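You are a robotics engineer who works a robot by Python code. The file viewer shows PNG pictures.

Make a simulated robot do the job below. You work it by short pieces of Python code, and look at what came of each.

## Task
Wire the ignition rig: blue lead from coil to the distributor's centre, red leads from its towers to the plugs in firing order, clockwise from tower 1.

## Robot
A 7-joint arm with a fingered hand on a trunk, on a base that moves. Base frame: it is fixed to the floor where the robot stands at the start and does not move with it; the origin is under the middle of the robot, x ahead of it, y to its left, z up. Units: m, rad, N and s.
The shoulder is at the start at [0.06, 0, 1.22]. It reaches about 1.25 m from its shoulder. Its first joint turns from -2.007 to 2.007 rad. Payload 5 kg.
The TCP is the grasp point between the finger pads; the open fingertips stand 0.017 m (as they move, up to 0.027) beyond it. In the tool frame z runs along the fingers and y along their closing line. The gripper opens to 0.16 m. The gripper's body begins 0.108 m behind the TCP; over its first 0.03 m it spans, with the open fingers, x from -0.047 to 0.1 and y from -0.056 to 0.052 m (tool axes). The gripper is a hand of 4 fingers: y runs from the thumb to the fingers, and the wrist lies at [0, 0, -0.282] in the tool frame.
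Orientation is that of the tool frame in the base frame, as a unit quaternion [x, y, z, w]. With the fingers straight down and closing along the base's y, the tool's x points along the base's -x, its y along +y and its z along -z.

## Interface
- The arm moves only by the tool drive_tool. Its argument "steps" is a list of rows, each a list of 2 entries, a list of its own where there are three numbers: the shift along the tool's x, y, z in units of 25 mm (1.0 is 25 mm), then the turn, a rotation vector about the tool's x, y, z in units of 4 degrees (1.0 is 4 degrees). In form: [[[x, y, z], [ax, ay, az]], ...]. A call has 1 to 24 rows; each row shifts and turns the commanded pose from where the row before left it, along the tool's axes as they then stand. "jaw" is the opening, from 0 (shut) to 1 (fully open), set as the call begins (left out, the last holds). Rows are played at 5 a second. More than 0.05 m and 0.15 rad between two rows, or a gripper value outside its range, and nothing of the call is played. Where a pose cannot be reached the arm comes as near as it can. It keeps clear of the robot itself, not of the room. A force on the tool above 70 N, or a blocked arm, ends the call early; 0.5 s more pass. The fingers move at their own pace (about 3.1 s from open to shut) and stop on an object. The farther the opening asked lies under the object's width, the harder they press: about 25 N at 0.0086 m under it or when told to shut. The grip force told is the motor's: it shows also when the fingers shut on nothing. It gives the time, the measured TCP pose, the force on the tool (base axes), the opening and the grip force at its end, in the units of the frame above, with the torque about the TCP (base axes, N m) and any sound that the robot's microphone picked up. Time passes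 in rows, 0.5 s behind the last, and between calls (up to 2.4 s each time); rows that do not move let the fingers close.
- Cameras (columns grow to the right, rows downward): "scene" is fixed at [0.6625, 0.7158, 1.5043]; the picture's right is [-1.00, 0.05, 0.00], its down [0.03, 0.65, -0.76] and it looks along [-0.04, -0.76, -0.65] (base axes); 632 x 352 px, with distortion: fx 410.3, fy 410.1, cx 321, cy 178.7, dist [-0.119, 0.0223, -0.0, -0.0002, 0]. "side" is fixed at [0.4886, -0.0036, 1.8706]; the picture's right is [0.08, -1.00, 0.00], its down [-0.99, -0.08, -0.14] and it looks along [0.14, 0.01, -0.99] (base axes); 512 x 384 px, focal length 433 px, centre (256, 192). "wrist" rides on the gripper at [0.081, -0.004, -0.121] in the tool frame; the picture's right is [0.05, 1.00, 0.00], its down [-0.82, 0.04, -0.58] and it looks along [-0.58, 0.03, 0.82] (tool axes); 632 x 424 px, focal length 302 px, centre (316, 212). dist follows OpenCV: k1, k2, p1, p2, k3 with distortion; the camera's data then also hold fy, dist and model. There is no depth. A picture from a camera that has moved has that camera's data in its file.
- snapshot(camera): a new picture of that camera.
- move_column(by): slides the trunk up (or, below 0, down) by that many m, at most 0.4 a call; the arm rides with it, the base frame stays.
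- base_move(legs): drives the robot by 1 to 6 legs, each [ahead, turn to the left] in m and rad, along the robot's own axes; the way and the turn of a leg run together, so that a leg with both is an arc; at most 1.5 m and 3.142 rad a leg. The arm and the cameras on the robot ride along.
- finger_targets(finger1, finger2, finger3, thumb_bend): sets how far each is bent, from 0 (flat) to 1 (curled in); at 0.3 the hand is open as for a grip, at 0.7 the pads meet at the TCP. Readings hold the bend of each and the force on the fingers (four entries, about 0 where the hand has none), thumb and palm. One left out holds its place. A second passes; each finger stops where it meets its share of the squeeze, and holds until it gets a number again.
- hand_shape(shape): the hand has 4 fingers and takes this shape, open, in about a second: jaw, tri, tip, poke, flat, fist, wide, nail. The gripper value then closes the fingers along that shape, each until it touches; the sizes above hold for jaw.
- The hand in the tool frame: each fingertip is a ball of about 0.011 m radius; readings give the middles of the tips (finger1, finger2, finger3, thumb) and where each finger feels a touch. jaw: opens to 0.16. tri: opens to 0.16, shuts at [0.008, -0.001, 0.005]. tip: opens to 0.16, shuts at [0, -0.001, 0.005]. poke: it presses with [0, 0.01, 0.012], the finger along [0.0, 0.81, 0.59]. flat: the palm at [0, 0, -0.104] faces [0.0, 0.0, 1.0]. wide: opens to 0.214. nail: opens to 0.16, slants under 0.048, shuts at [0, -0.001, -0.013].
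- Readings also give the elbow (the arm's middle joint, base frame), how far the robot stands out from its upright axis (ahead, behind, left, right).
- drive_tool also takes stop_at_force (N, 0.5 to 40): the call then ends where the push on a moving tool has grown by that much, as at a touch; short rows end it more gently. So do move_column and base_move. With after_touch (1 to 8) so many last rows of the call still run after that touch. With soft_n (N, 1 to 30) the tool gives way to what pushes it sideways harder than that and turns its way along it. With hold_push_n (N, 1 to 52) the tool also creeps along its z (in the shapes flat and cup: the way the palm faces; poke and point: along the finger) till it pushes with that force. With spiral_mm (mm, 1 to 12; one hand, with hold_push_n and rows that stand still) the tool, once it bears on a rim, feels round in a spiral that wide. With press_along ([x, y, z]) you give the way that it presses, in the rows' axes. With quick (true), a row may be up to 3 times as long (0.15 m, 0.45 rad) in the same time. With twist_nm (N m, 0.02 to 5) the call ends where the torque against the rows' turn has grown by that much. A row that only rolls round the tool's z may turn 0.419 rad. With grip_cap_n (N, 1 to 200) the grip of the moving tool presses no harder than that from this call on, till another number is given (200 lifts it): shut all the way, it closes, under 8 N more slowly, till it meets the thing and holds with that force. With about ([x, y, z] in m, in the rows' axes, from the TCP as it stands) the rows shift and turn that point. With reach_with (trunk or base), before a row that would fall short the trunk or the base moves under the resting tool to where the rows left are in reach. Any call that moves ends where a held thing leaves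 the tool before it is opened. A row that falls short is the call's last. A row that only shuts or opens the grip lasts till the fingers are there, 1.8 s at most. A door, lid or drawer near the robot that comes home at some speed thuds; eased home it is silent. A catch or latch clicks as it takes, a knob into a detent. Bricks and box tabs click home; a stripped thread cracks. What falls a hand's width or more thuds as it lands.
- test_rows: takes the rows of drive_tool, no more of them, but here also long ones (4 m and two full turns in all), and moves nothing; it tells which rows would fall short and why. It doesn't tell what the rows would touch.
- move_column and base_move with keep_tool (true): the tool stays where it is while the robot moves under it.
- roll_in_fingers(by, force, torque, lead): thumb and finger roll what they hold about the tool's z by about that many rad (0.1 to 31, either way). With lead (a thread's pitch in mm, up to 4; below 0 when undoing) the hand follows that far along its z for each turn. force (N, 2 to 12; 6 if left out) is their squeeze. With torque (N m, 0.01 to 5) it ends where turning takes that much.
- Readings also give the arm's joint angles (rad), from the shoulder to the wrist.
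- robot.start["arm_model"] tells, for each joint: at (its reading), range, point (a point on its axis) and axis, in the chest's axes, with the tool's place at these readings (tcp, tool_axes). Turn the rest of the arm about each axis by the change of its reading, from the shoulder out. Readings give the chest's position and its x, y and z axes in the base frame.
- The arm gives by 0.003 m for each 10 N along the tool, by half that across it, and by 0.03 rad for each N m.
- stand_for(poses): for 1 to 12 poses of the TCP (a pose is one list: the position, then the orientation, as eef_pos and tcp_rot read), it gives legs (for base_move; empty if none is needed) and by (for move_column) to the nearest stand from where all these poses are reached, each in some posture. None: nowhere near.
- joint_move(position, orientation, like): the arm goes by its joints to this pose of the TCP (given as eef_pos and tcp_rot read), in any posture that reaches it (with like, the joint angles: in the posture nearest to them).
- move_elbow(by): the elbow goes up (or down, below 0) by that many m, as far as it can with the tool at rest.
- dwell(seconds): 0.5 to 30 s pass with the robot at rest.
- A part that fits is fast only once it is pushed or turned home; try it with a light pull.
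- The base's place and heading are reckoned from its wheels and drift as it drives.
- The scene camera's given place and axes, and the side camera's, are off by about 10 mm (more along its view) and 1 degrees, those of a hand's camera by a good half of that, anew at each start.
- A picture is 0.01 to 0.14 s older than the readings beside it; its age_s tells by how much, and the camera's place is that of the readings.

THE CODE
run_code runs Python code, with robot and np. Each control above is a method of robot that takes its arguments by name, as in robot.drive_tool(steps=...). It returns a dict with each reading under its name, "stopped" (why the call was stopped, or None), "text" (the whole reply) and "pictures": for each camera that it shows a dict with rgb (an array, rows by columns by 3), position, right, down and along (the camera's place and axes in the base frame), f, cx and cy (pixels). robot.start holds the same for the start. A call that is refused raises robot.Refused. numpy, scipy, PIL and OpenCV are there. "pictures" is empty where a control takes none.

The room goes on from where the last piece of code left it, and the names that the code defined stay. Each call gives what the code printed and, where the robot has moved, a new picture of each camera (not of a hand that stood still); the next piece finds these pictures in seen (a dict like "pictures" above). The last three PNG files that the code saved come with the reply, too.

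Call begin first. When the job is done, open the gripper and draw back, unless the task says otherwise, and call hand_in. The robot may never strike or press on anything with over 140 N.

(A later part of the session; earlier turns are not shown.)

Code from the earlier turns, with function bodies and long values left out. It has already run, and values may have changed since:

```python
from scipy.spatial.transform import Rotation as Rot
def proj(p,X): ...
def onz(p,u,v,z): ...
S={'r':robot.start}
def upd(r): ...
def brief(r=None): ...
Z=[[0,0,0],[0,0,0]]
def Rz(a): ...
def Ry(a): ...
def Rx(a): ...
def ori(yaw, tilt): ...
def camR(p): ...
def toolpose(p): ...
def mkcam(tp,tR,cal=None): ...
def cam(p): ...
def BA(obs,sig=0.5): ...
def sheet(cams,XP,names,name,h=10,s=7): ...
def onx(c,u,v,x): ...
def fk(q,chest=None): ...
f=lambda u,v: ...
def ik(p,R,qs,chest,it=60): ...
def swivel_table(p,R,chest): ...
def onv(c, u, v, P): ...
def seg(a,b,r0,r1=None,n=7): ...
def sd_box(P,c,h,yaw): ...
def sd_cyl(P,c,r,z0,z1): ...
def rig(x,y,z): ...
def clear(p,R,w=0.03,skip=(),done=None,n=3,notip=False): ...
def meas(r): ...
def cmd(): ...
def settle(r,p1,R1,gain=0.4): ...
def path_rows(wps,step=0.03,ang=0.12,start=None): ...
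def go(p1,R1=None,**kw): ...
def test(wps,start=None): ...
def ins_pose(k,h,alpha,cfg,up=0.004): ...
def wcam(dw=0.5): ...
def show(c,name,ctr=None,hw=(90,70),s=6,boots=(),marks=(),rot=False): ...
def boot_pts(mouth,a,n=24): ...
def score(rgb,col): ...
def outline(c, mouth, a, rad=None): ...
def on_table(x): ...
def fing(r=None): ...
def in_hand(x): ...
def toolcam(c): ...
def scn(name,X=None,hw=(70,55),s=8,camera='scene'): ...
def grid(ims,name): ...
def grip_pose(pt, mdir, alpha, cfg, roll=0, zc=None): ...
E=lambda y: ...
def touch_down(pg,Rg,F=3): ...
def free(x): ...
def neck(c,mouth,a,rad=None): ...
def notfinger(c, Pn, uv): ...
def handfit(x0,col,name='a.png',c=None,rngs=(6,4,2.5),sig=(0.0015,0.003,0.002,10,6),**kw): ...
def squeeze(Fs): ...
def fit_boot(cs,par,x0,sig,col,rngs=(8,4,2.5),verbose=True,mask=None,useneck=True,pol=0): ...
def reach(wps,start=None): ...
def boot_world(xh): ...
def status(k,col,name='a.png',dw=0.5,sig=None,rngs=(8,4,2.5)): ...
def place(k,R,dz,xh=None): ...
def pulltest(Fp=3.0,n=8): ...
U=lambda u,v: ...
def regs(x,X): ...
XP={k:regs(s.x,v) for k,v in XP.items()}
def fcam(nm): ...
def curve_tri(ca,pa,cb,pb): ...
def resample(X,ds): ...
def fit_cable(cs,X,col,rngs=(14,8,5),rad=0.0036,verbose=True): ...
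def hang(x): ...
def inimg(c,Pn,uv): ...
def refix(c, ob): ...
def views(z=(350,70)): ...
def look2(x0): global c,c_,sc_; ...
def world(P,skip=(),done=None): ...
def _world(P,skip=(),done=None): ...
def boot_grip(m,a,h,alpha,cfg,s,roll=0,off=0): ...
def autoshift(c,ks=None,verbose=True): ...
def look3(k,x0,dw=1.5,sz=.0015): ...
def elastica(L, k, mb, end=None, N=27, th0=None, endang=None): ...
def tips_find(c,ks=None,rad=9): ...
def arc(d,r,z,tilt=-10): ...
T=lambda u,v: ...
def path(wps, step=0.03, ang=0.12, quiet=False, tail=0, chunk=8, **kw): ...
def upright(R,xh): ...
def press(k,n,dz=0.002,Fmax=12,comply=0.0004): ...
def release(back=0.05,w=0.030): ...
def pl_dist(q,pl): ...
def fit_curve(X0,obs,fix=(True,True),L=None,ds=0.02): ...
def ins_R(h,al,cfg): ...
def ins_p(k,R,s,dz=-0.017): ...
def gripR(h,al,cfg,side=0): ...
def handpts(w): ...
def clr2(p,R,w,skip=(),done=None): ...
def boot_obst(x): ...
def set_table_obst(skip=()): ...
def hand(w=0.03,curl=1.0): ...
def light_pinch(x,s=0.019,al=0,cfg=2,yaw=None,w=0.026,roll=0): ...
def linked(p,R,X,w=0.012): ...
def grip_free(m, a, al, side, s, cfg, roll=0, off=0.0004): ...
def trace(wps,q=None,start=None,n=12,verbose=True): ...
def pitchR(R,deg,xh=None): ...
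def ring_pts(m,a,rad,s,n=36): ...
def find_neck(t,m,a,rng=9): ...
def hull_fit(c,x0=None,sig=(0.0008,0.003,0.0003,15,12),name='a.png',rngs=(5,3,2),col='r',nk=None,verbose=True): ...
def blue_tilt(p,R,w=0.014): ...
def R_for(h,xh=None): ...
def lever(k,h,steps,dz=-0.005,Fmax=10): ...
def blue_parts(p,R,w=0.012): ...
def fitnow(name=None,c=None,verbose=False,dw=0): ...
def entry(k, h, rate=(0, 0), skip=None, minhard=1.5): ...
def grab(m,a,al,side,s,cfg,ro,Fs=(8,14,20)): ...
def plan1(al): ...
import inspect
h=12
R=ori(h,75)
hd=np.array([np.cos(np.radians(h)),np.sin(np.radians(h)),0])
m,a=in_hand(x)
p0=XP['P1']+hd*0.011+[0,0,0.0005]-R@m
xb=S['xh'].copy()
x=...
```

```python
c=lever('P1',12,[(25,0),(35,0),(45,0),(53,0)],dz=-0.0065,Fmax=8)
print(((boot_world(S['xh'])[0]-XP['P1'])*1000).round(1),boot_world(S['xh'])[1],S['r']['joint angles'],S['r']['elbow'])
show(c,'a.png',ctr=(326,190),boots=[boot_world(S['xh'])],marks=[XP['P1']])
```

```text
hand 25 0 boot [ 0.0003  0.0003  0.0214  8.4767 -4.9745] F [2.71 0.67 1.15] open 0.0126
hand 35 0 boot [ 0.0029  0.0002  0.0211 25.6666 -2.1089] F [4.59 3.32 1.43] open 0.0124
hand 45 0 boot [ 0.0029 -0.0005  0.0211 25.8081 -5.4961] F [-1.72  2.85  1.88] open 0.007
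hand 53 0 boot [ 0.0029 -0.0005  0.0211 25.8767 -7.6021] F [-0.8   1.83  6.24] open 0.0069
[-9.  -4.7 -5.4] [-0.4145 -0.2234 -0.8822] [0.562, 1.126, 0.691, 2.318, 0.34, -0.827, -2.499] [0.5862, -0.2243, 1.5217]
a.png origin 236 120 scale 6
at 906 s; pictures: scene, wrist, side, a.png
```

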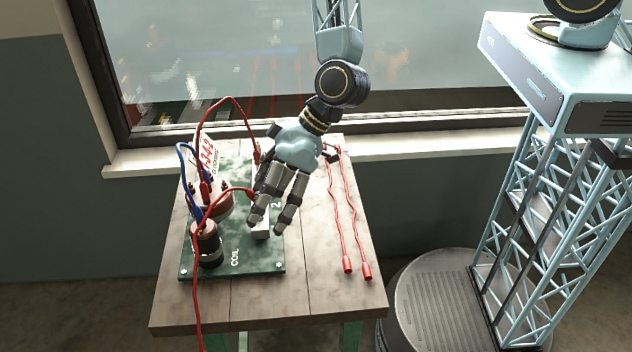

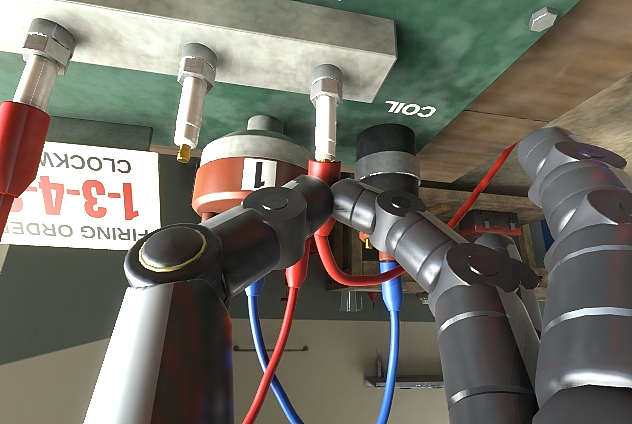

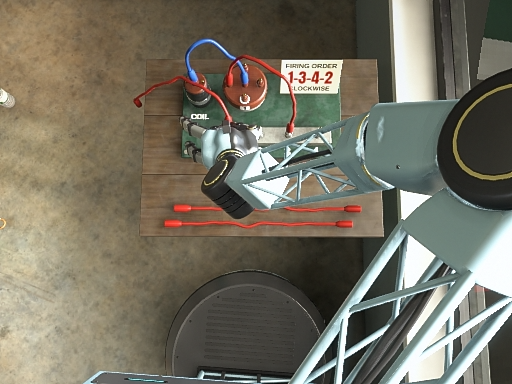

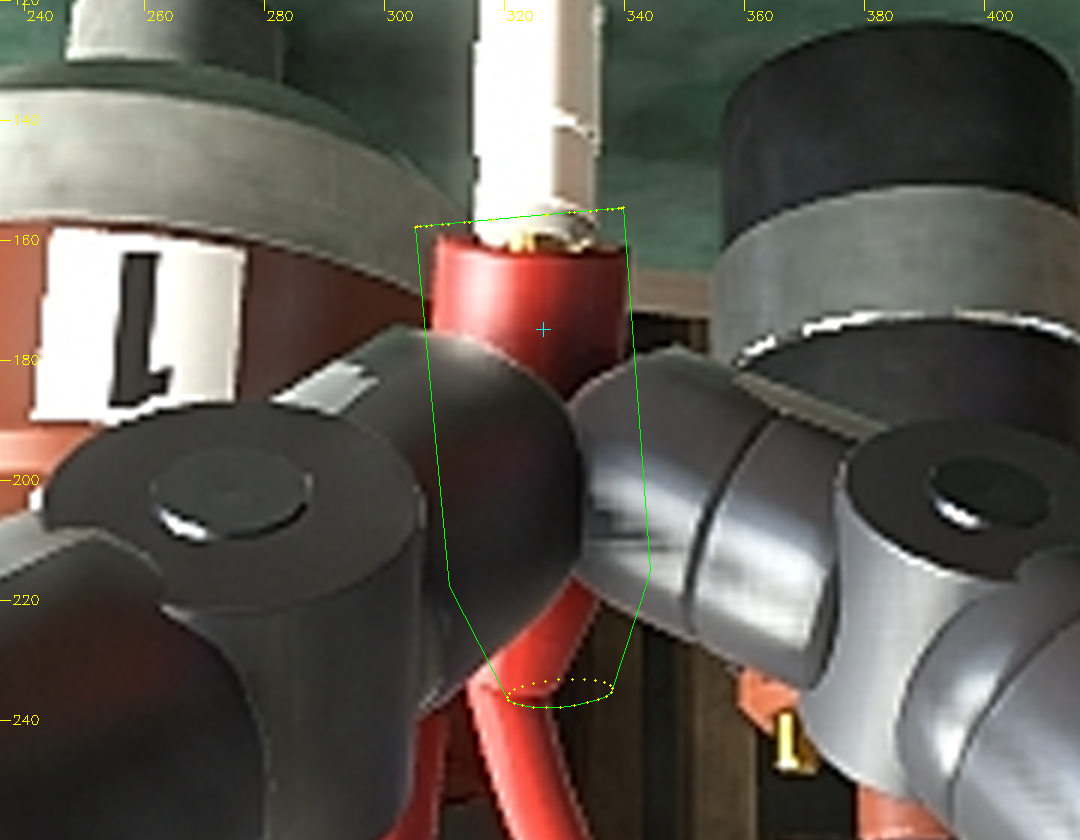

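```python
fing()
c=wcam(0); sc=fcam('scene'); sd=fcam('side')
show(sc,'b.png',ctr=proj(sc,XP['P1']+[0,0,0.01]),hw=(45,35),s=12,marks=[XP['P1']])
show(sd,'c.png',ctr=proj(sd,XP['P1']+[0,0,0.01]),hw=(45,35),s=12,marks=[XP['P1']])
```

```text
  tips [-0.0001, 0.0088, 0.0044] [-0.0002, -0.01, 0.0012] ff [0.1, 13.8, 0.1, 0.0, 13.5, 0.1] touch [None, [-0.0047, 0.0047, 0.0131], None, [-0.0033, -0.0056, 0.0108]] mF [-0.8, 1.83, 6.24] open 0.0069 grip 19.7
b.png origin 211 161 scale 12
c.png origin 184 91 scale 12
at 906 s; pictures: b.png, c.png
```

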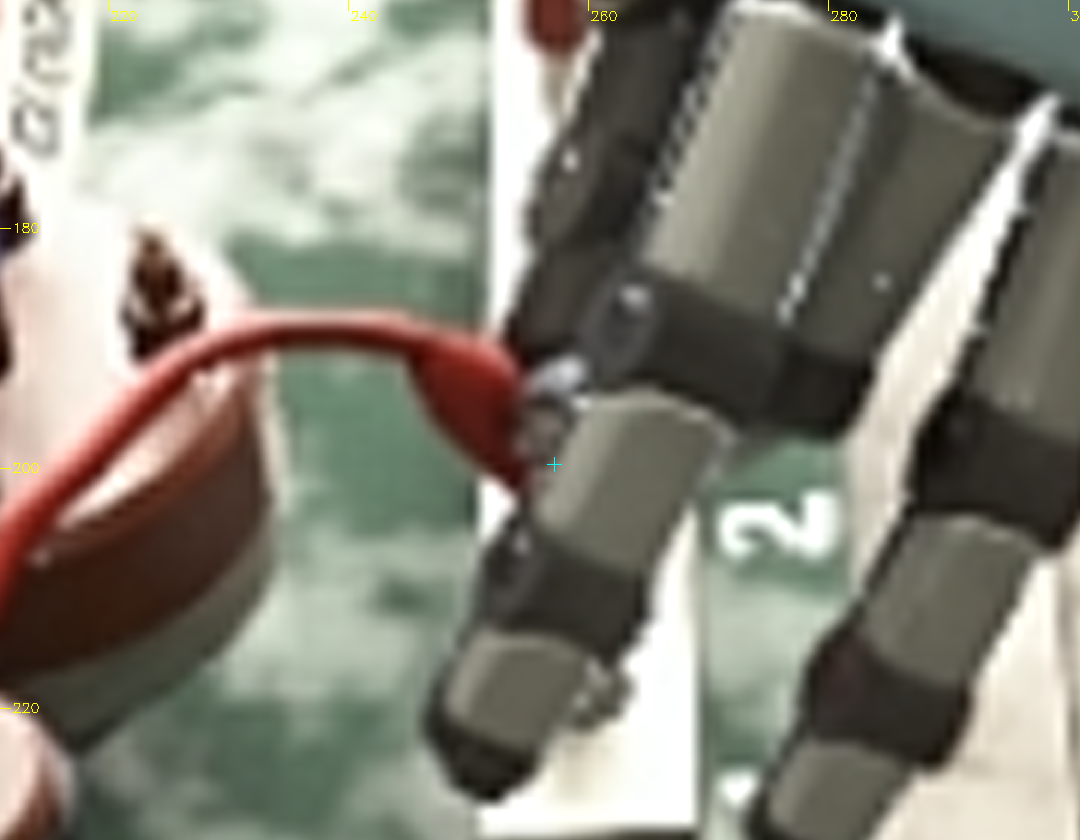

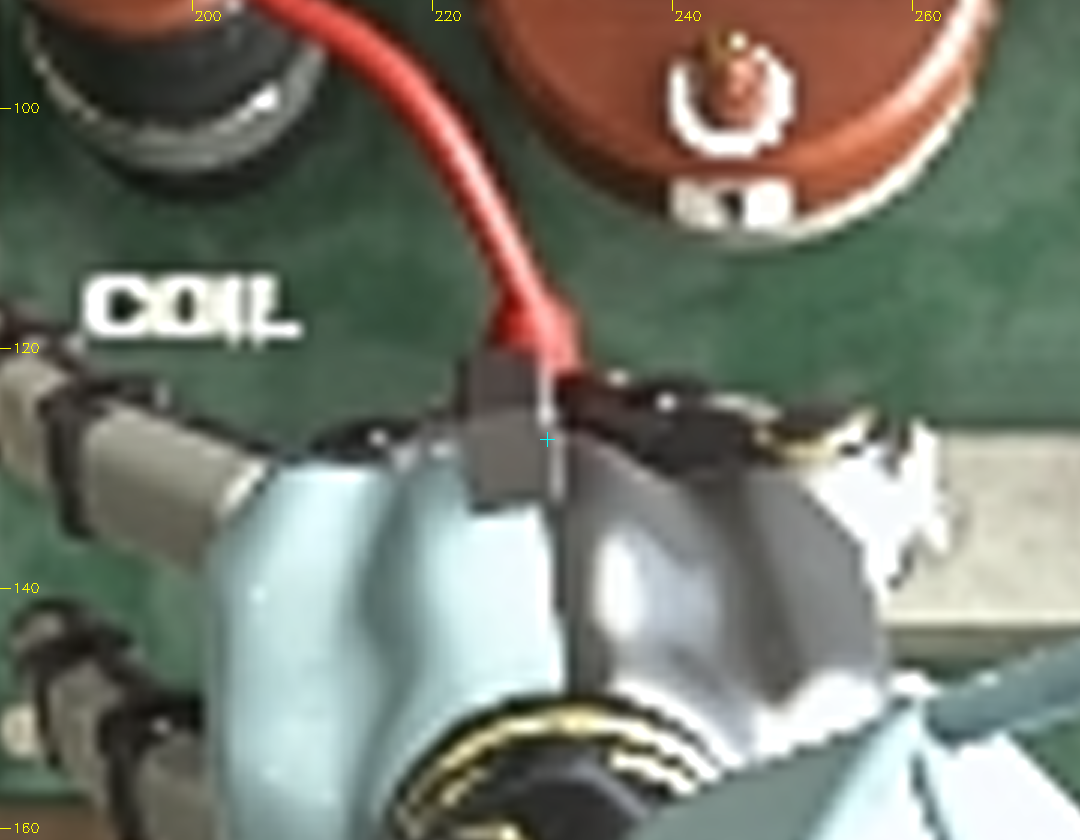

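```python
pm,Rm=meas(S['r'])
al=np.radians(24); at=np.array([np.cos(al),0,np.sin(al)]); P=np.array([-0.007,-0.0004,0.0188])
m0=pm+Rm@(P+at*0.021); a0=Rm@at
x0=np.r_[m0,np.degrees(np.arctan2(a0[1],a0[0])),np.degrees(np.arcsin(-a0[2]))]
print('mouth-post',(m0-XP['P1'])*1000,a0,x0,free(x0)[1])
cm=mkcam(pm,Rm); cm['rgb']=c['rgb']
def nf_w(cc,Pn,uv): return notfinger(toolcam(c),(Pn-pm)@Rm,uv)
xf=fit_boot([cm],free,x0,(0.003,0.003,0.003,15,6),'r',rngs=(6,4,2.5),mask=nf_w)
mf,af=free(xf); print('fit mouth-post',(mf-XP['P1'])*1000,af)
show(cm,'a.png',ctr=(326,190),boots=[(mf,af)],marks=[XP['P1']])
show(sc,'b.png',ctr=proj(sc,XP['P1']+[0,0,0.01]),hw=(45,35),s=12,boots=[(mf,af)])
show(sd,'c.png',ctr=proj(sd,XP['P1']+[0,0,0.01]),hw=(45,35),s=12,boots=[(mf,af)])
pg,Rg=grip_free(mf,af,38,0,0.025,1,0); print(pg,Rg,clr2(pg,Rg,0.024,('P1',)),cmd()[0]); trace([(pg,Rg)])
```

```text
mouth-post [-0.8544  1.5564 -8.29  ] [-0.4685 -0.0947 -0.8784] [   0.7753    0.0816    0.8922 -168.5764   61.4468] [-0.4685 -0.0947 -0.8784]
fit [   0.7763    0.0804    0.8942 -170.0495   63.8686] n [18] [9] med px 0.5
fit mouth-post [ 0.2091  0.3491 -6.3223] [-0.4338 -0.0761 -0.8978]
a.png origin 236 120 scale 6
b.png origin 211 161 scale 12
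c.png origin 184 91 scale 12
[0.7845 0.0828 0.9213] [[-0.8863 -0.1728  0.4297]
 [-0.1555  0.985   0.0754]
 [-0.4363  0.     -0.8998]] ((29.2, 'ttip', 'cap'), (65.3, 'thumb', 'r2')) [0.7702 0.0794 0.919 ]
   [0.78 0.08 0.92] q [ 0.4   0.99  0.59  2.2   0.7  -0.54 -2.61] elbow [ 0.59 -0.15  1.58] err 0.0
at 906 s; pictures: a.png, b.png, c.png
```

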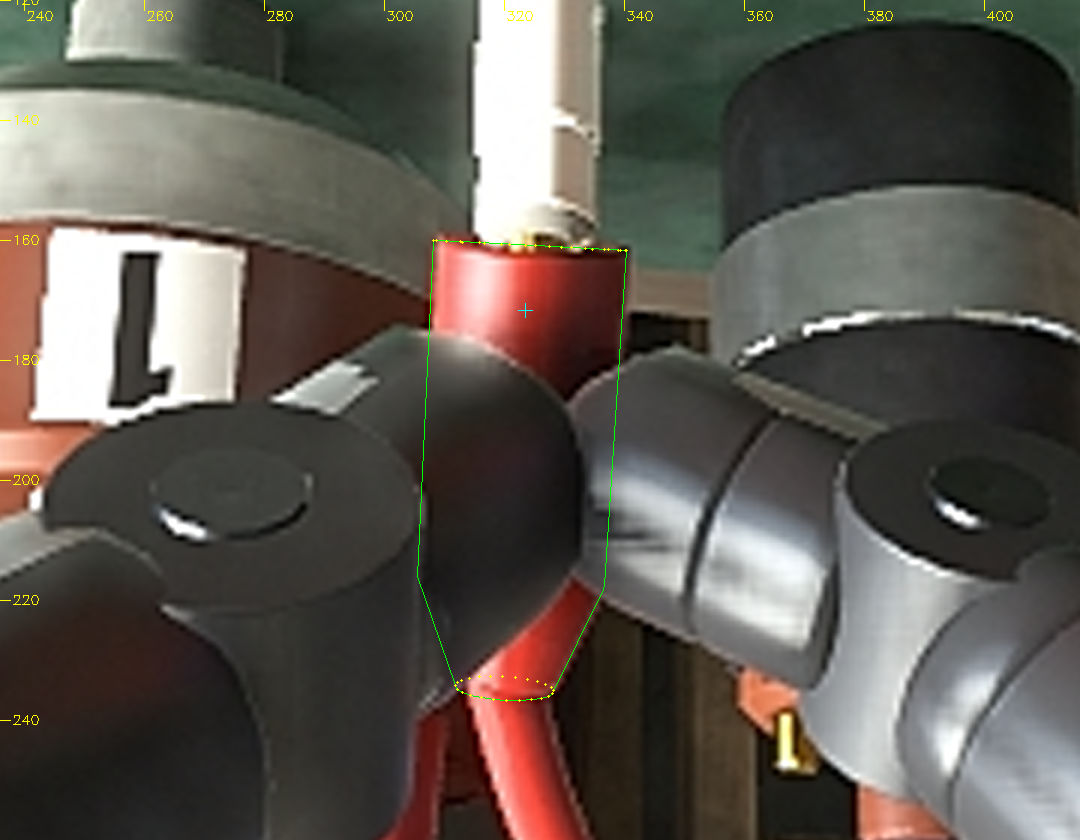

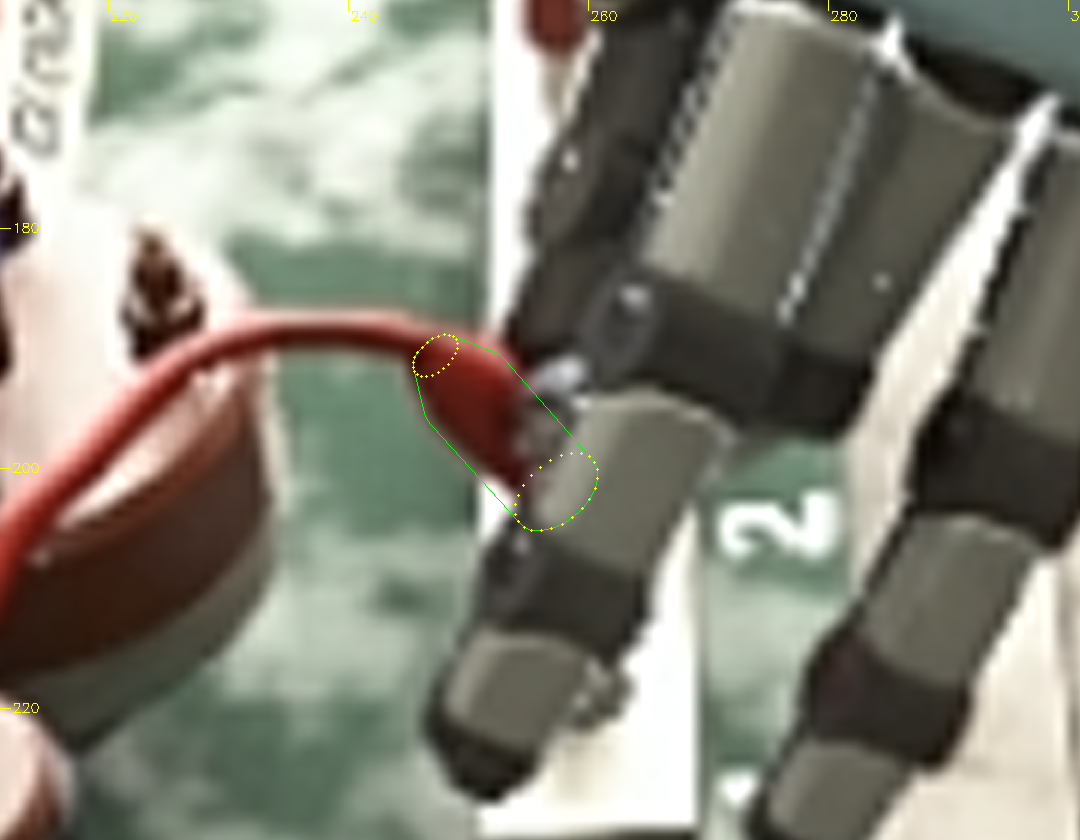

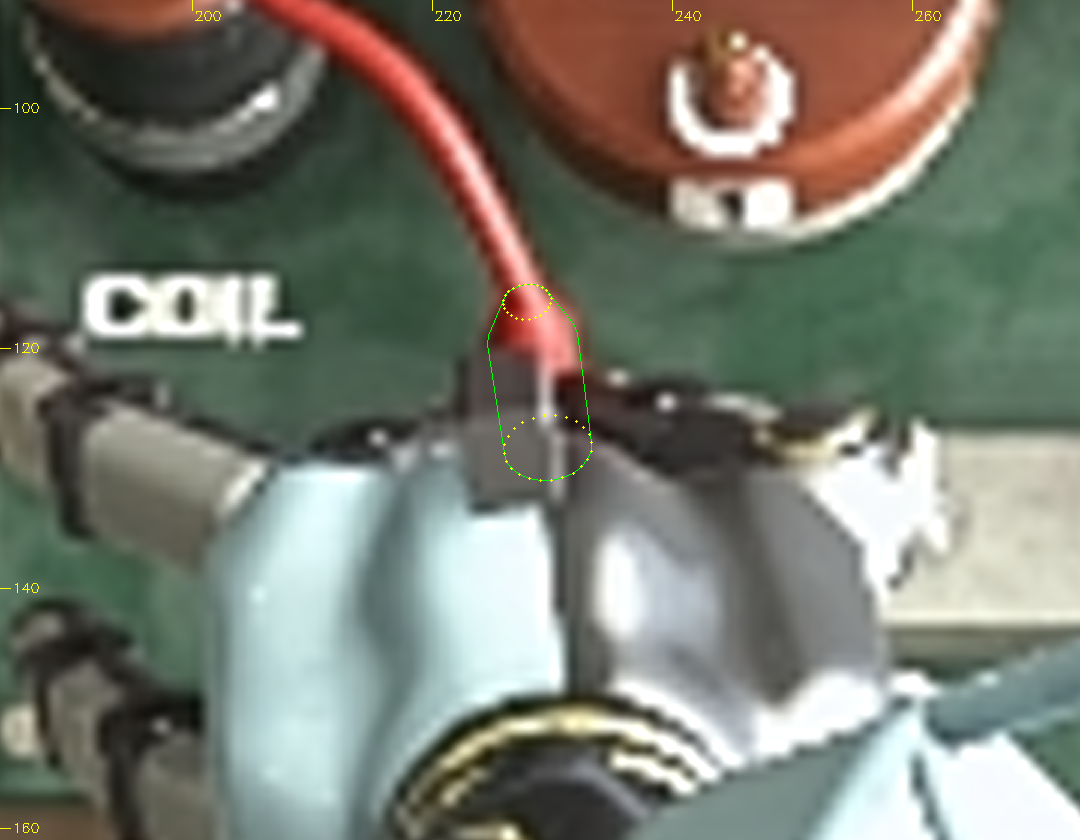

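```python
rows,p1,R1=path_rows([(pg,Rg)],0.006,0.08)
r=upd(robot.drive_tool(steps=[Z,Z]+rows,jaw=0.025/0.16,grip_cap_n=200)); settle(r,p1,R1); fing()
c=wcam(0)
def nf_c(c):
    t=toolcam(c); return lambda cc,Pn,uv: notfinger(t,(Pn-c['tp'])@c['tR'],uv)
xg=fit_boot([c],free,xf,(0.002,0.002,0.002,15,6),'r',rngs=(8,4,2.5),mask=nf_c(c))
mg,ag=free(xg); print('mouth-post',(mg-XP['P1'])*1000,ag)
show(c,'a.png',ctr=(326,190),boots=[(mg,ag)],marks=[XP['P1']])
redfrac=(score(c['rgb'],'r')[185:205,318:334]>0.2).mean(); print('red',redfrac)
if redfrac>0.8 and np.linalg.norm((mg-ag*0.025)-(mf-af*0.025))<0.006:
    ok=grab(mg,ag,38,0,0.025,1,0,Fs=(8,14,20)) if False else None
    pg2,Rg2=grip_free(mg,ag,38,0,0.025,1,0)
    if np.linalg.norm(pg2-cmd()[0])>0.001: go(pg2,Rg2,step=0.005,quiet=True)
    r=upd(robot.drive_tool(steps=[Z]*6,jaw=0,grip_cap_n=3)); fing()
    gap=r['fingertips'][1][1]-r['fingertips'][3][1]; print('gap',gap*1000)
    S['xh']=np.array([0.0004,0,0.025,38,0])
    if gap>0.034: squeeze((8,14,20)); fitnow('b.png')
```

```text
tips [-0.0002, 0.0234, 0.0066] [0.0002, -0.0262, 0.0039] ff [0.1, 0.0, 0.0, 0.0, 0.0, 0.0] touch None mF None open 0.0262 grip 0.1
fit [   0.7758    0.0805    0.8931 -171.9012   63.2457] n [0] [2] med px 0.41
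mouth-post [-0.2774  0.4402 -7.4223] [-0.4457 -0.0634 -0.8929]
a.png origin 236 120 scale 6
red 0.0
at 909 s; pictures: scene, wrist, side, a.png
```

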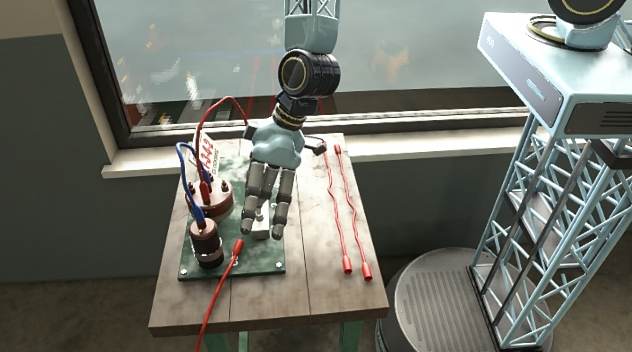

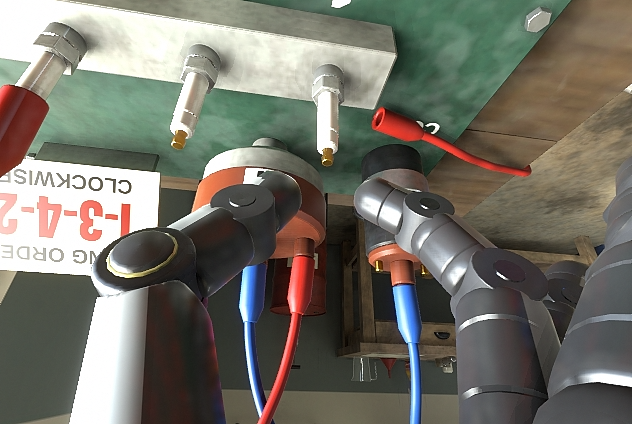

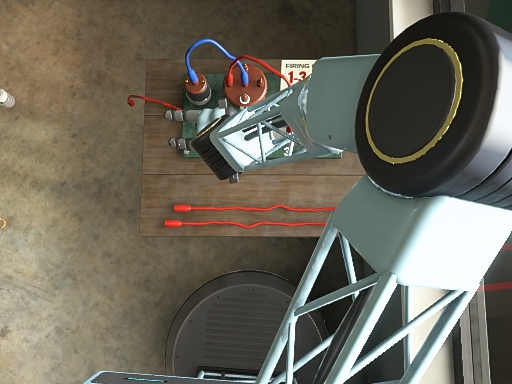

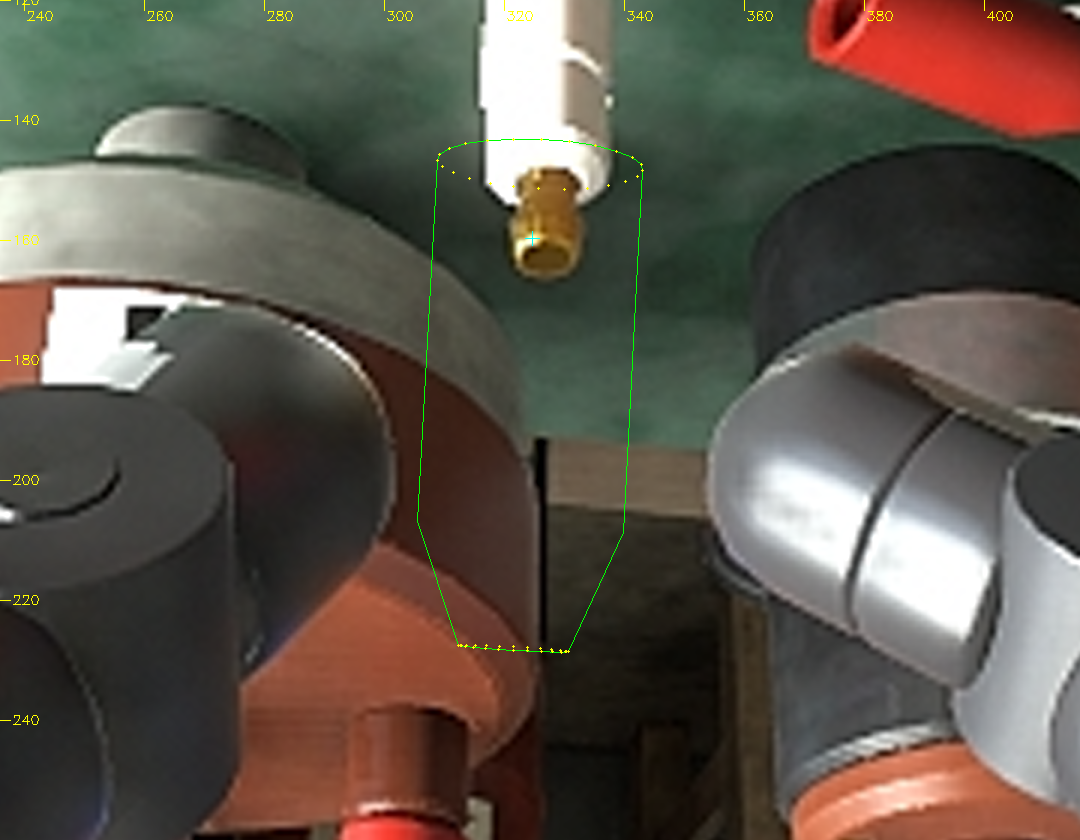

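```python
c=wcam(0); sc=fcam('scene'); sd=fcam('side')
d=np.abs(c['rgb'].astype(int)-seen['wrist']['rgb'].astype(int)).sum(2)
print('changed px',(d[100:185,365:540]>80).sum())
m=onz(c,382,121,0.8185); n=onz(c,422,133,0.8185); print(m,n,np.linalg.norm(m-n))
for u,v in [(440,141),(470,157),(500,168),(525,173),(531,170)]: print(onz(c,u,v,0.806))
show(c,'a.png',ctr=(450,140),hw=(100,60),s=5)
show(sd,'b.png',ctr=(170,115),hw=(60,45),s=9)
show(sc,'c.png',ctr=(215,290),hw=(80,62),s=6)
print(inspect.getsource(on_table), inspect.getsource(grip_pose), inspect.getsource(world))
```

```text
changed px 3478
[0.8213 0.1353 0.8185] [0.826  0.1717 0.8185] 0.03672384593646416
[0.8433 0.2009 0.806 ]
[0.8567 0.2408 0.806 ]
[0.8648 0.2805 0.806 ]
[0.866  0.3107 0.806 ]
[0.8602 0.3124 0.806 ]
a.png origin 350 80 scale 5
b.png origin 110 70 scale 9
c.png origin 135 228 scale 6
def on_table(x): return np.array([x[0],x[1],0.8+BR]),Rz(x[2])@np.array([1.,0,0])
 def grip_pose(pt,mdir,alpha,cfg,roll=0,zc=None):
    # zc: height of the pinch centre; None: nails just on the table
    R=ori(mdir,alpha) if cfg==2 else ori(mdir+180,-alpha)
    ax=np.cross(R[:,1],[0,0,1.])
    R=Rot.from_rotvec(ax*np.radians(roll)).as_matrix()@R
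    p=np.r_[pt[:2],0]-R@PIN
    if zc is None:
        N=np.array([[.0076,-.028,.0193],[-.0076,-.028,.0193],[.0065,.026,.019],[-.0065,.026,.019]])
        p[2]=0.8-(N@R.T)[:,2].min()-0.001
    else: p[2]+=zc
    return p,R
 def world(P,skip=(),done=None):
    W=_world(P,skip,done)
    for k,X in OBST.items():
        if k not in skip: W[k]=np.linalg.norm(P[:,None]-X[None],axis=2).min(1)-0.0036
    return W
at 911 s; pictures: a.png, b.png, c.png
```

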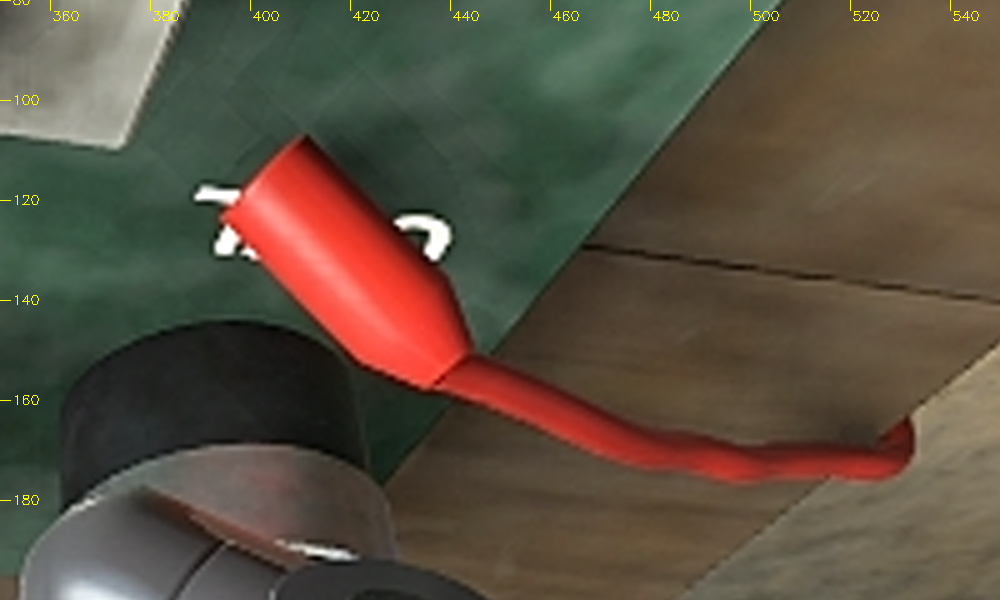

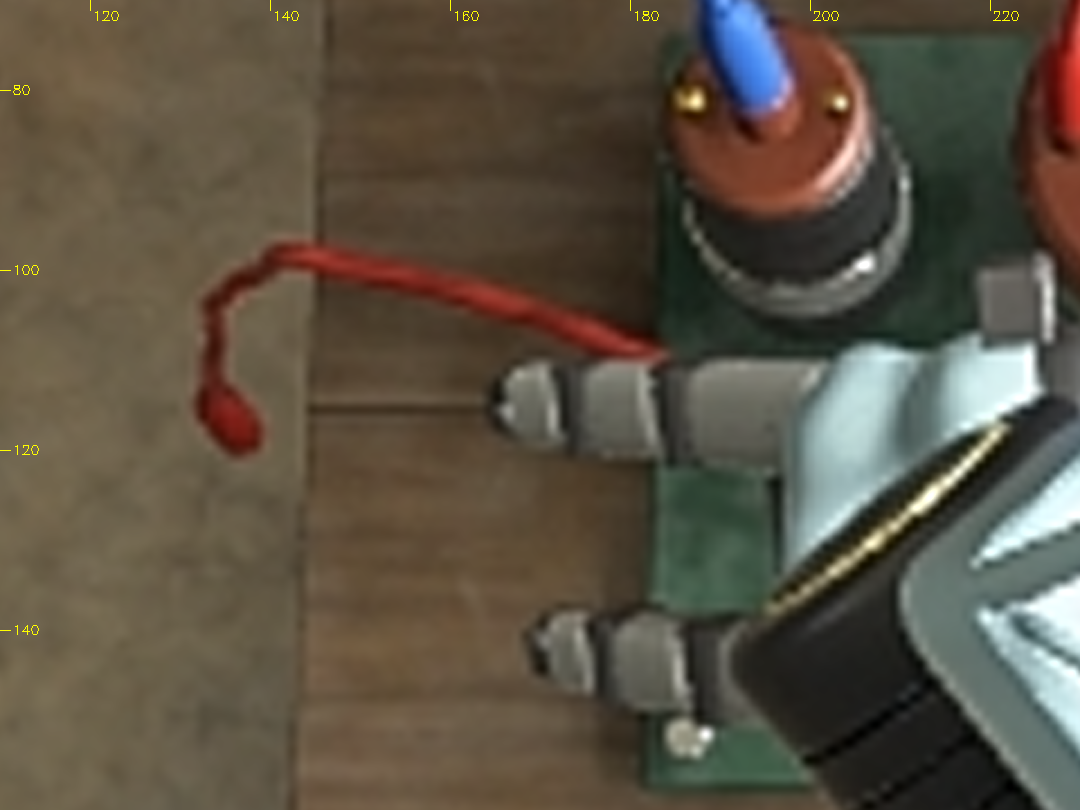

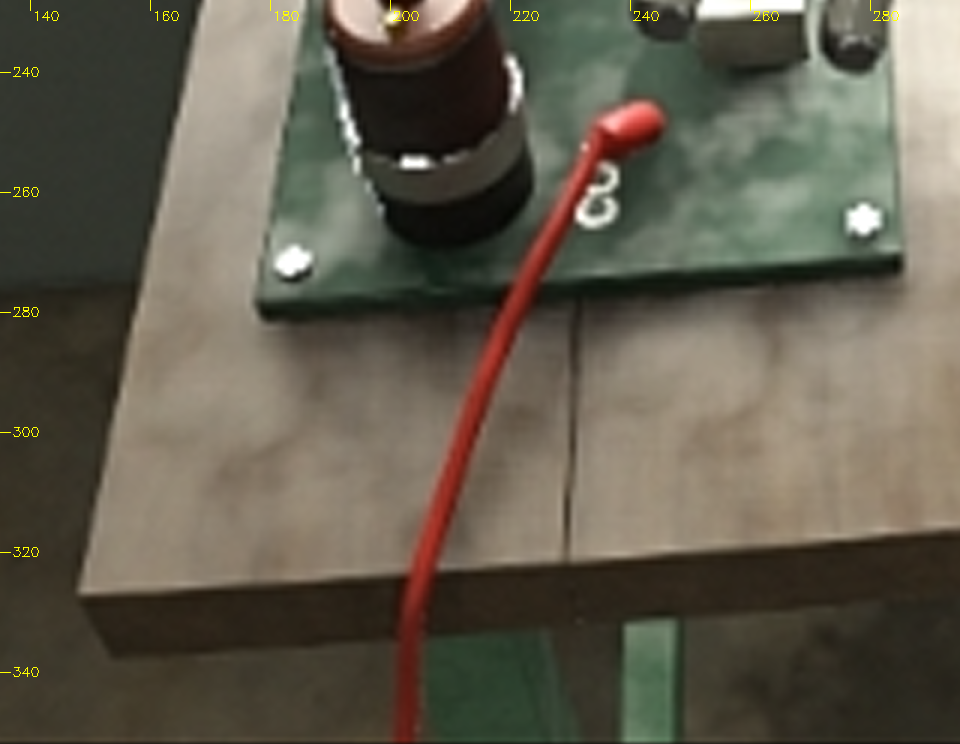

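```python
e1=onz(c,525,173,0.808); e2=onz(sd,145.5,99.3,0.808); print(e1,e2)
xe=(e1[0]+e2[0])/2; ye=0.288+(xe-0.516)*0.064-0.0065
p0,R0=cmd()
wps=[(np.array([0.775,0.10,0.96]),R0),(np.array([0.78,0.22,0.95]),ori(-30,10)),(np.array([0.85,0.30,0.89]),ori(-88,0)),(np.array([xe,ye,0.845]),ori(-100,0)),(np.array([xe,ye,0.828]),ori(-100,0)),(np.array([xe,ye,0.8215]),ori(-100,0))]
q,worst=trace(wps,n=6)
pp,RR=p0,R0; mn=[]
for p_,R_ in wps[:4]:
    rv=Rot.from_matrix(R_@RR.T).as_rotvec()
    for t in (0.33,0.66,1): mn.append(clr2(pp+(p_-pp)*t,Rot.from_rotvec(rv*t).as_matrix()@RR,0.045))
    pp,RR=p_,R_
print(min(m_[0] for m_ in mn),min(m_[1] for m_ in mn))
rows,p1,R1=path_rows(wps,0.06,0.3); print(len(rows))
if worst<0.003 and min(m_[0] for m_ in mn)[0]>3 and min(m_[1] for m_ in mn)[0]>3:
    r=upd(robot.drive_tool(steps=rows,jaw=0.045/0.16,quick=True)); print(r['stopped'],r['clock'],r['eef_pos'],[l for l in r['text'].split('\n') if 'thud' in l or 'sound' in l or 'short' in l]); settle(r,p1,R1)
    if not r['stopped']:
        r=upd(robot.drive_tool(steps=[Z]*5,jaw=0,grip_cap_n=12)); fing(); brief(r); print([l for l in r['text'].split('\n') if 'thud' in l or 'sound' in l])
```

```text
[0.8638 0.308  0.808 ] [0.8641 0.3074 0.808 ]
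   [0.78 0.1  0.96] q [ 0.35  0.88  0.58  2.24  0.77 -0.5  -2.59] elbow [ 0.57 -0.12  1.62] err 0.1
   [0.78 0.22 0.95] q [ 0.03  0.93  0.56  1.93  1.9  -0.61 -2.76] elbow [0.6  0.01 1.6 ] err 0.1
   [0.85 0.3  0.89] q [-0.07  1.14  0.53  1.53  2.34 -0.69 -2.2 ] elbow [0.65 0.06 1.51] err 0.1
   [0.86 0.3  0.84] q [-0.11  1.22  0.47  1.45  2.38 -0.66 -2.04] elbow [0.66 0.08 1.47] err 0.1
   [0.86 0.3  0.83] q [-0.12  1.25  0.46  1.43  2.37 -0.65 -2.03] elbow [0.66 0.08 1.46] err 0.1
   [0.86 0.3  0.82] q [-0.12  1.26  0.45  1.43  2.37 -0.64 -2.03] elbow [0.66 0.08 1.45] err 0.1
(25.5, 'ttip', 'P1') (66.5, 'thumb', 'r2')
11
None 915.5 [0.8638, 0.3024, 0.8194] []
  tips [0.0004, 0.0088, 0.008] [0.0005, -0.01, 0.005] ff [0.0, 0.0, 0.0, 0.0, 0.0, 0.0] touch None mF [0.05, -0.1, 0.24] open 0.0 grip 12.0
pos [0.8636, 0.3034, 0.8202] q [0.768, 0.641, 0.0, -0.002] F [0.9, -0.1, -0.4] T [0.0, 0.02, 0.0] open 0.0 ff 12.0 stop None t 918.6
[]
at 919 s; pictures: scene, wrist, side
```

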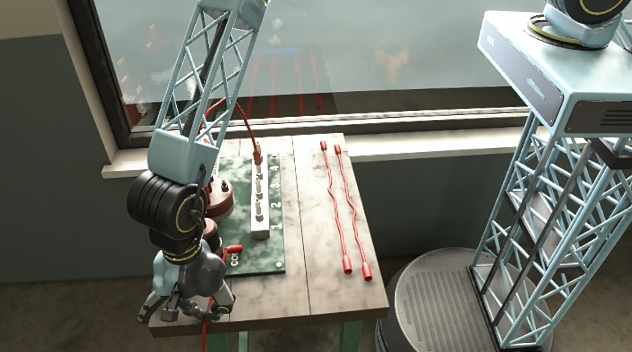

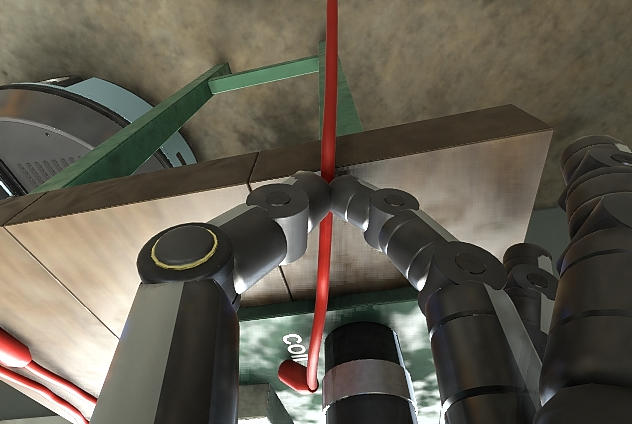

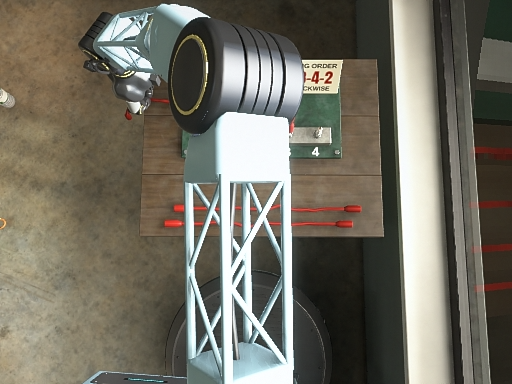

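```python
c=wcam(0.5); sc2=fcam('scene'); print(S['r']['mean force'],S['r']['finger forces'],S['r'].get('touch'))
show(c,'a.png',ctr=(326,200),hw=(70,55),s=8)
show(c,'b.png',ctr=(310,365),hw=(70,55),s=8)
show(sc2,'c.png',ctr=(215,290),hw=(80,62),s=6)
```

```text
[-0.18, -0.25, 0.12] [0.1, 0.0, 0.0, 0.0, 0.0, 0.0] None
a.png origin 256 145 scale 8
b.png origin 240 310 scale 8
c.png origin 135 228 scale 6
at 921 s; pictures: scene, wrist, side, a.png, b.png, c.png
```

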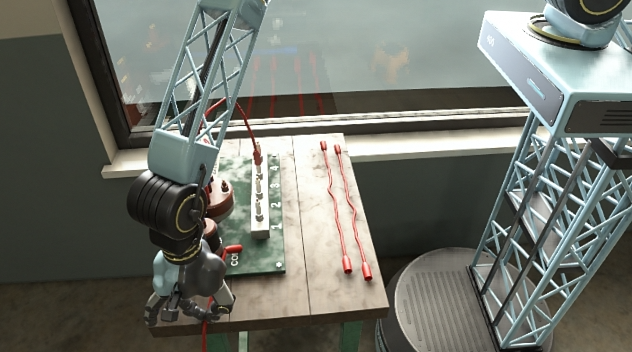

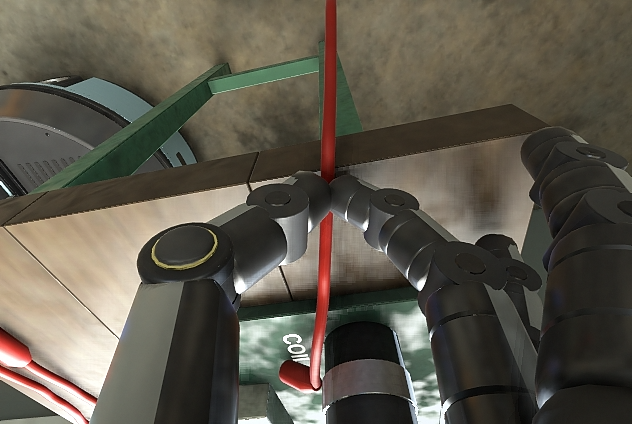

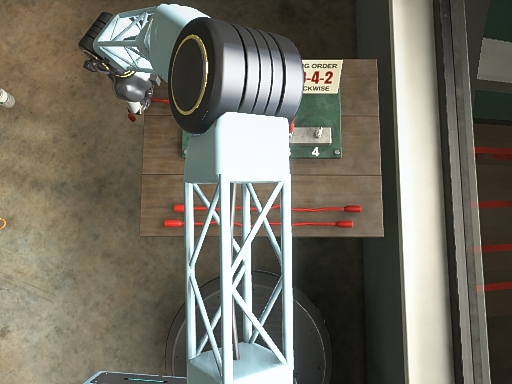

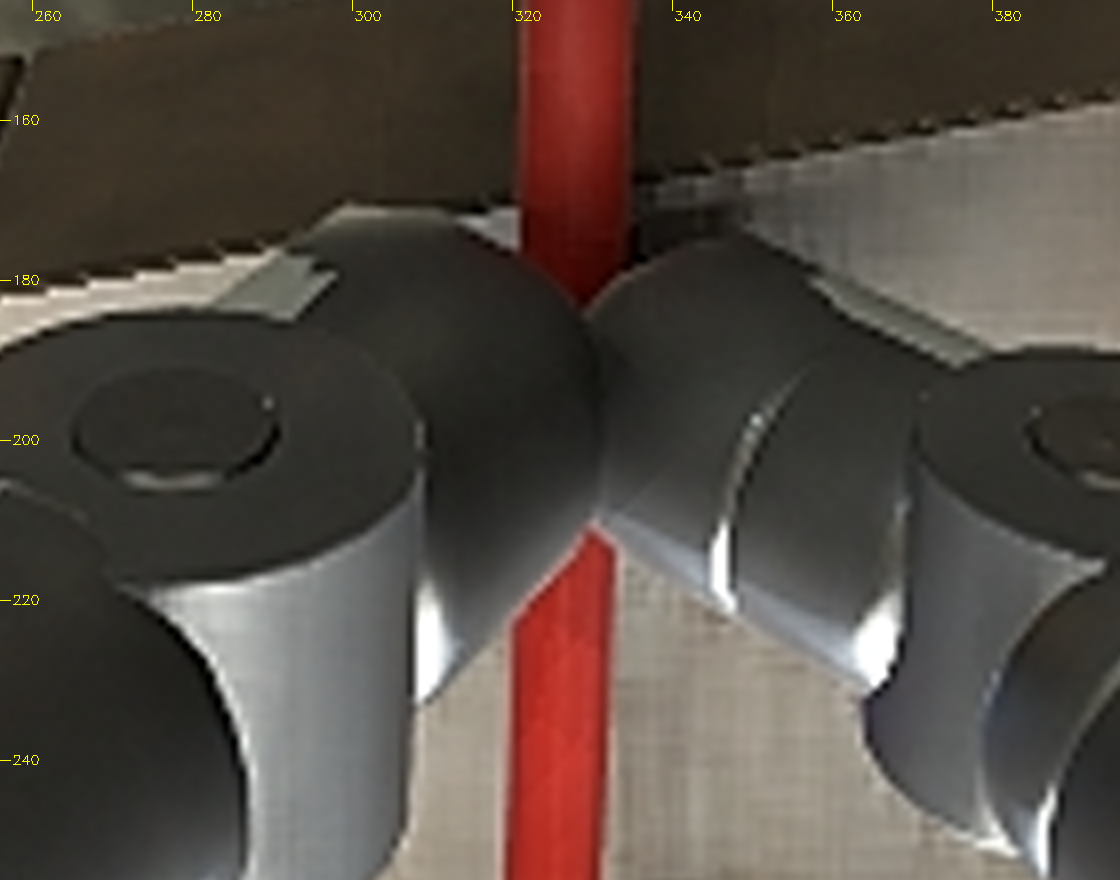

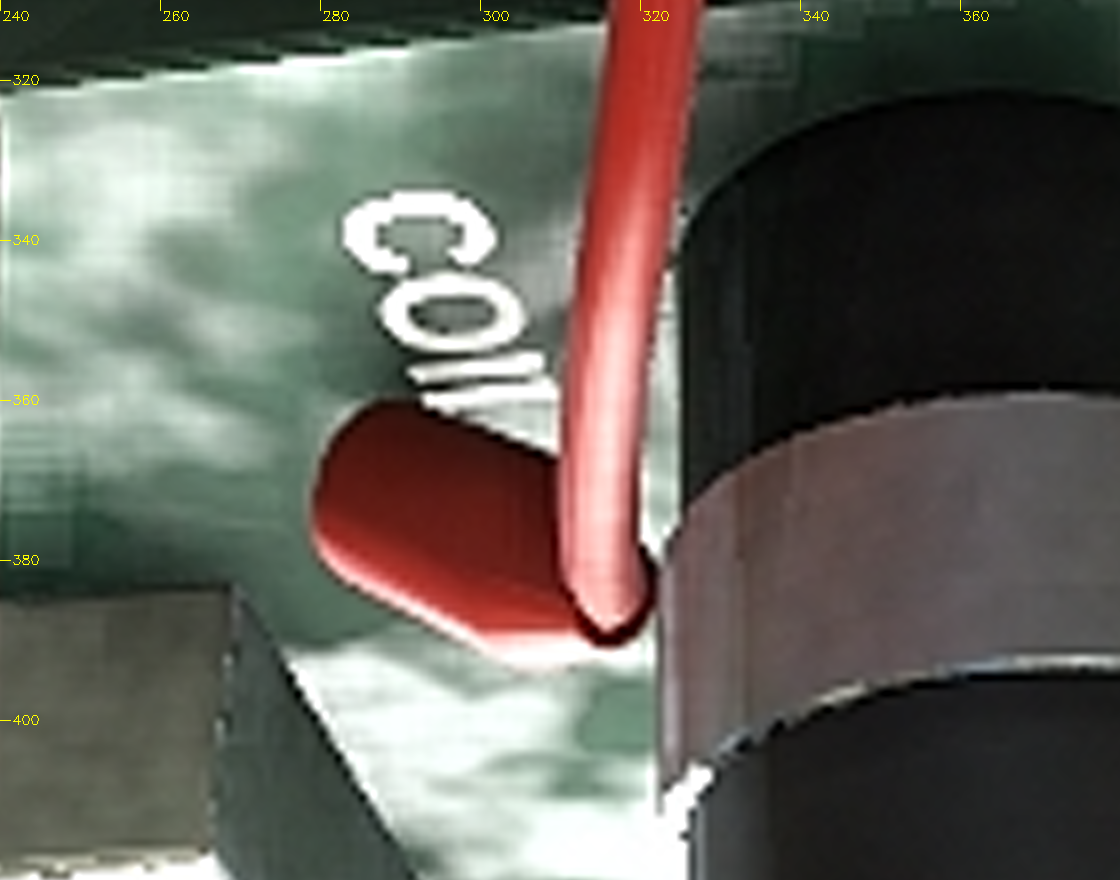

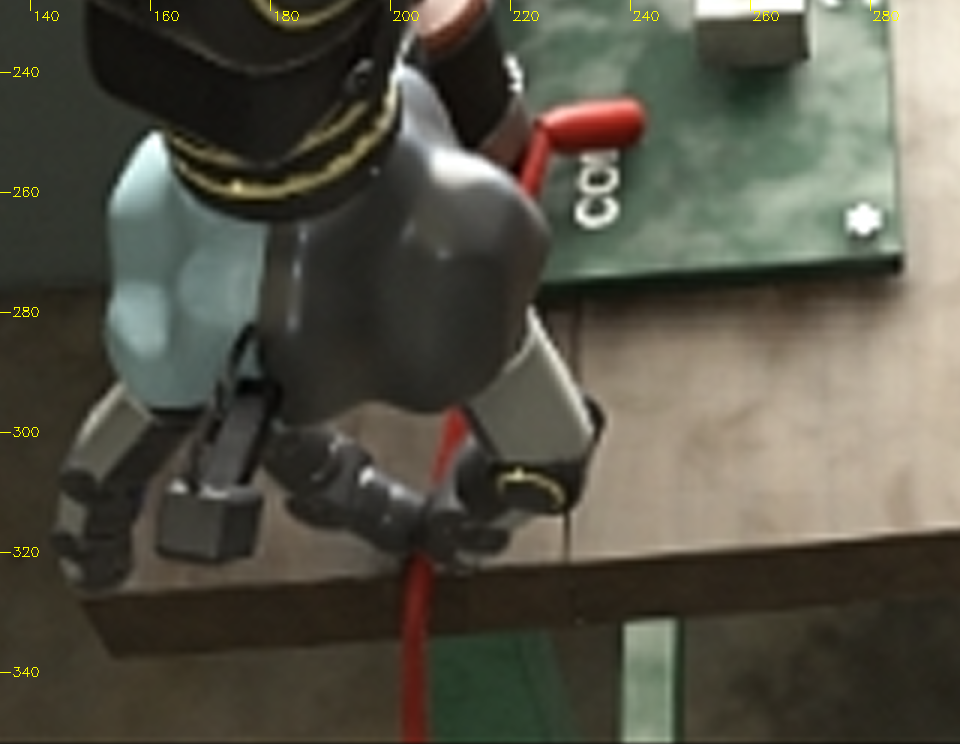

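```python
def tri2(ca,ua,cb,ub):
    A=onz(ca,*ua,0.7)-ca['position']; B=onz(cb,*ub,0.7)-cb['position']
    t=np.linalg.lstsq(np.c_[A,-B],cb['position']-ca['position'],rcond=None)[0]
    Pa=ca['position']+A*t[0]; Pb=cb['position']+B*t[1]; return Pa,np.linalg.norm(Pa-Pb)
nk,e=tri2(c,(316,384),sc2,(225,249+2)); mo,e2=tri2(c,(287,372),sc2,(239.5,248+2)); print(nk,e,mo,e2,np.linalg.norm(nk-mo))
a0=(mo-nk)/np.linalg.norm(mo-nk); m0=nk+a0*0.04
x0=np.r_[m0,np.degrees(np.arctan2(a0[1],a0[0])),np.degrees(np.arcsin(-a0[2]))]
xf=fit_boot([c],free,x0,(0.004,0.004,0.004,15,15),'r',rngs=(6,4,2.5),useneck=False); mf,af=free(xf)
show(c,'b.png',ctr=(310,365),hw=(70,55),s=8,boots=[(mf,af)]); show(sc2,'c.png',ctr=(225,255),hw=(40,31),s=12,boots=[(mf,af)])
print(mf,af)
for al in (15,25,35,45,55):
    for ro in (-20,0,20):
        pg,Rg=grip_free(mf,af,al,0,0.025,1,ro); print(al,ro,pg.round(3),clr2(pg,Rg,0.026))
```

```text
[0.8406 0.1696 0.8407] 0.001521464793029799 [0.8153 0.1522 0.8228] 0.0007290857268618222 0.03544350419180067
fit [   0.8087    0.1238    0.8077 -151.6469   29.536 ] n [30] [0] med px 0.26
b.png origin 240 310 scale 8
c.png origin 185 224 scale 12
[0.8087 0.1238 0.8077] [-0.7657 -0.4132 -0.493 ]
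15 -20 [0.827 0.133 0.825] ((-40.4, 'thumb', 'cap'), (-46.4, 'wrist', 'r2'))
15 0 [0.826 0.134 0.825] ((-22.6, 'thumb', 'cap'), (13.5, 'palm', 'r2'))
15 20 [0.826 0.136 0.825] ((-27.3, 'f1', 'table'), (42.6, 'palm', 'blue'))
25 -20 [0.828 0.133 0.825] ((-41.8, 'thumb', 'cap'), (-57.2, 'wrist', 'r2'))
25 0 [0.827 0.135 0.825] ((-26.5, 'thumb', 'cap'), (8.3, 'palm', 'r2'))
25 20 [0.826 0.136 0.825] ((-22.4, 'f1', 'table'), (19.9, 'palm', 'blue'))
35 -20 [0.828 0.134 0.825] ((-39.6, 'thumb', 'cap'), (-42.8, 'wrist', 'blue'))
35 0 [0.828 0.135 0.825] ((-28.6, 'thumb', 'cap'), (-25.9, 'wrist', 'blue'))
35 20 [0.827 0.137 0.825] ((-21.4, 'f3', 'table'), (-1.7, 'palm', 'blue'))
45 -20 [0.829 0.134 0.825] ((-34.6, 'thumb', 'cap'), (-38.4, 'wrist', 'blue'))
45 0 [0.828 0.136 0.825] ((-29.2, 'wrist', 'coil'), (-38.4, 'wrist', 'blue'))
45 20 [0.828 0.137 0.825] ((-26.3, 'f3', 'table'), (-7.2, 'wrist', 'blue'))
55 -20 [0.83  0.135 0.825] ((-28.1, 'thumb', 'cap'), (-11.7, 'palm', 'blue'))
55 0 [0.829 0.136 0.825] ((-27.3, 'wrist', 'coil'), (-29.6, 'wrist', 'blue'))
55 20 [0.829 0.137 0.824] ((-31.0, 'f3', 'table'), (-13.5, 'wrist', 'blue'))
at 921 s; pictures: b.png, c.png
```

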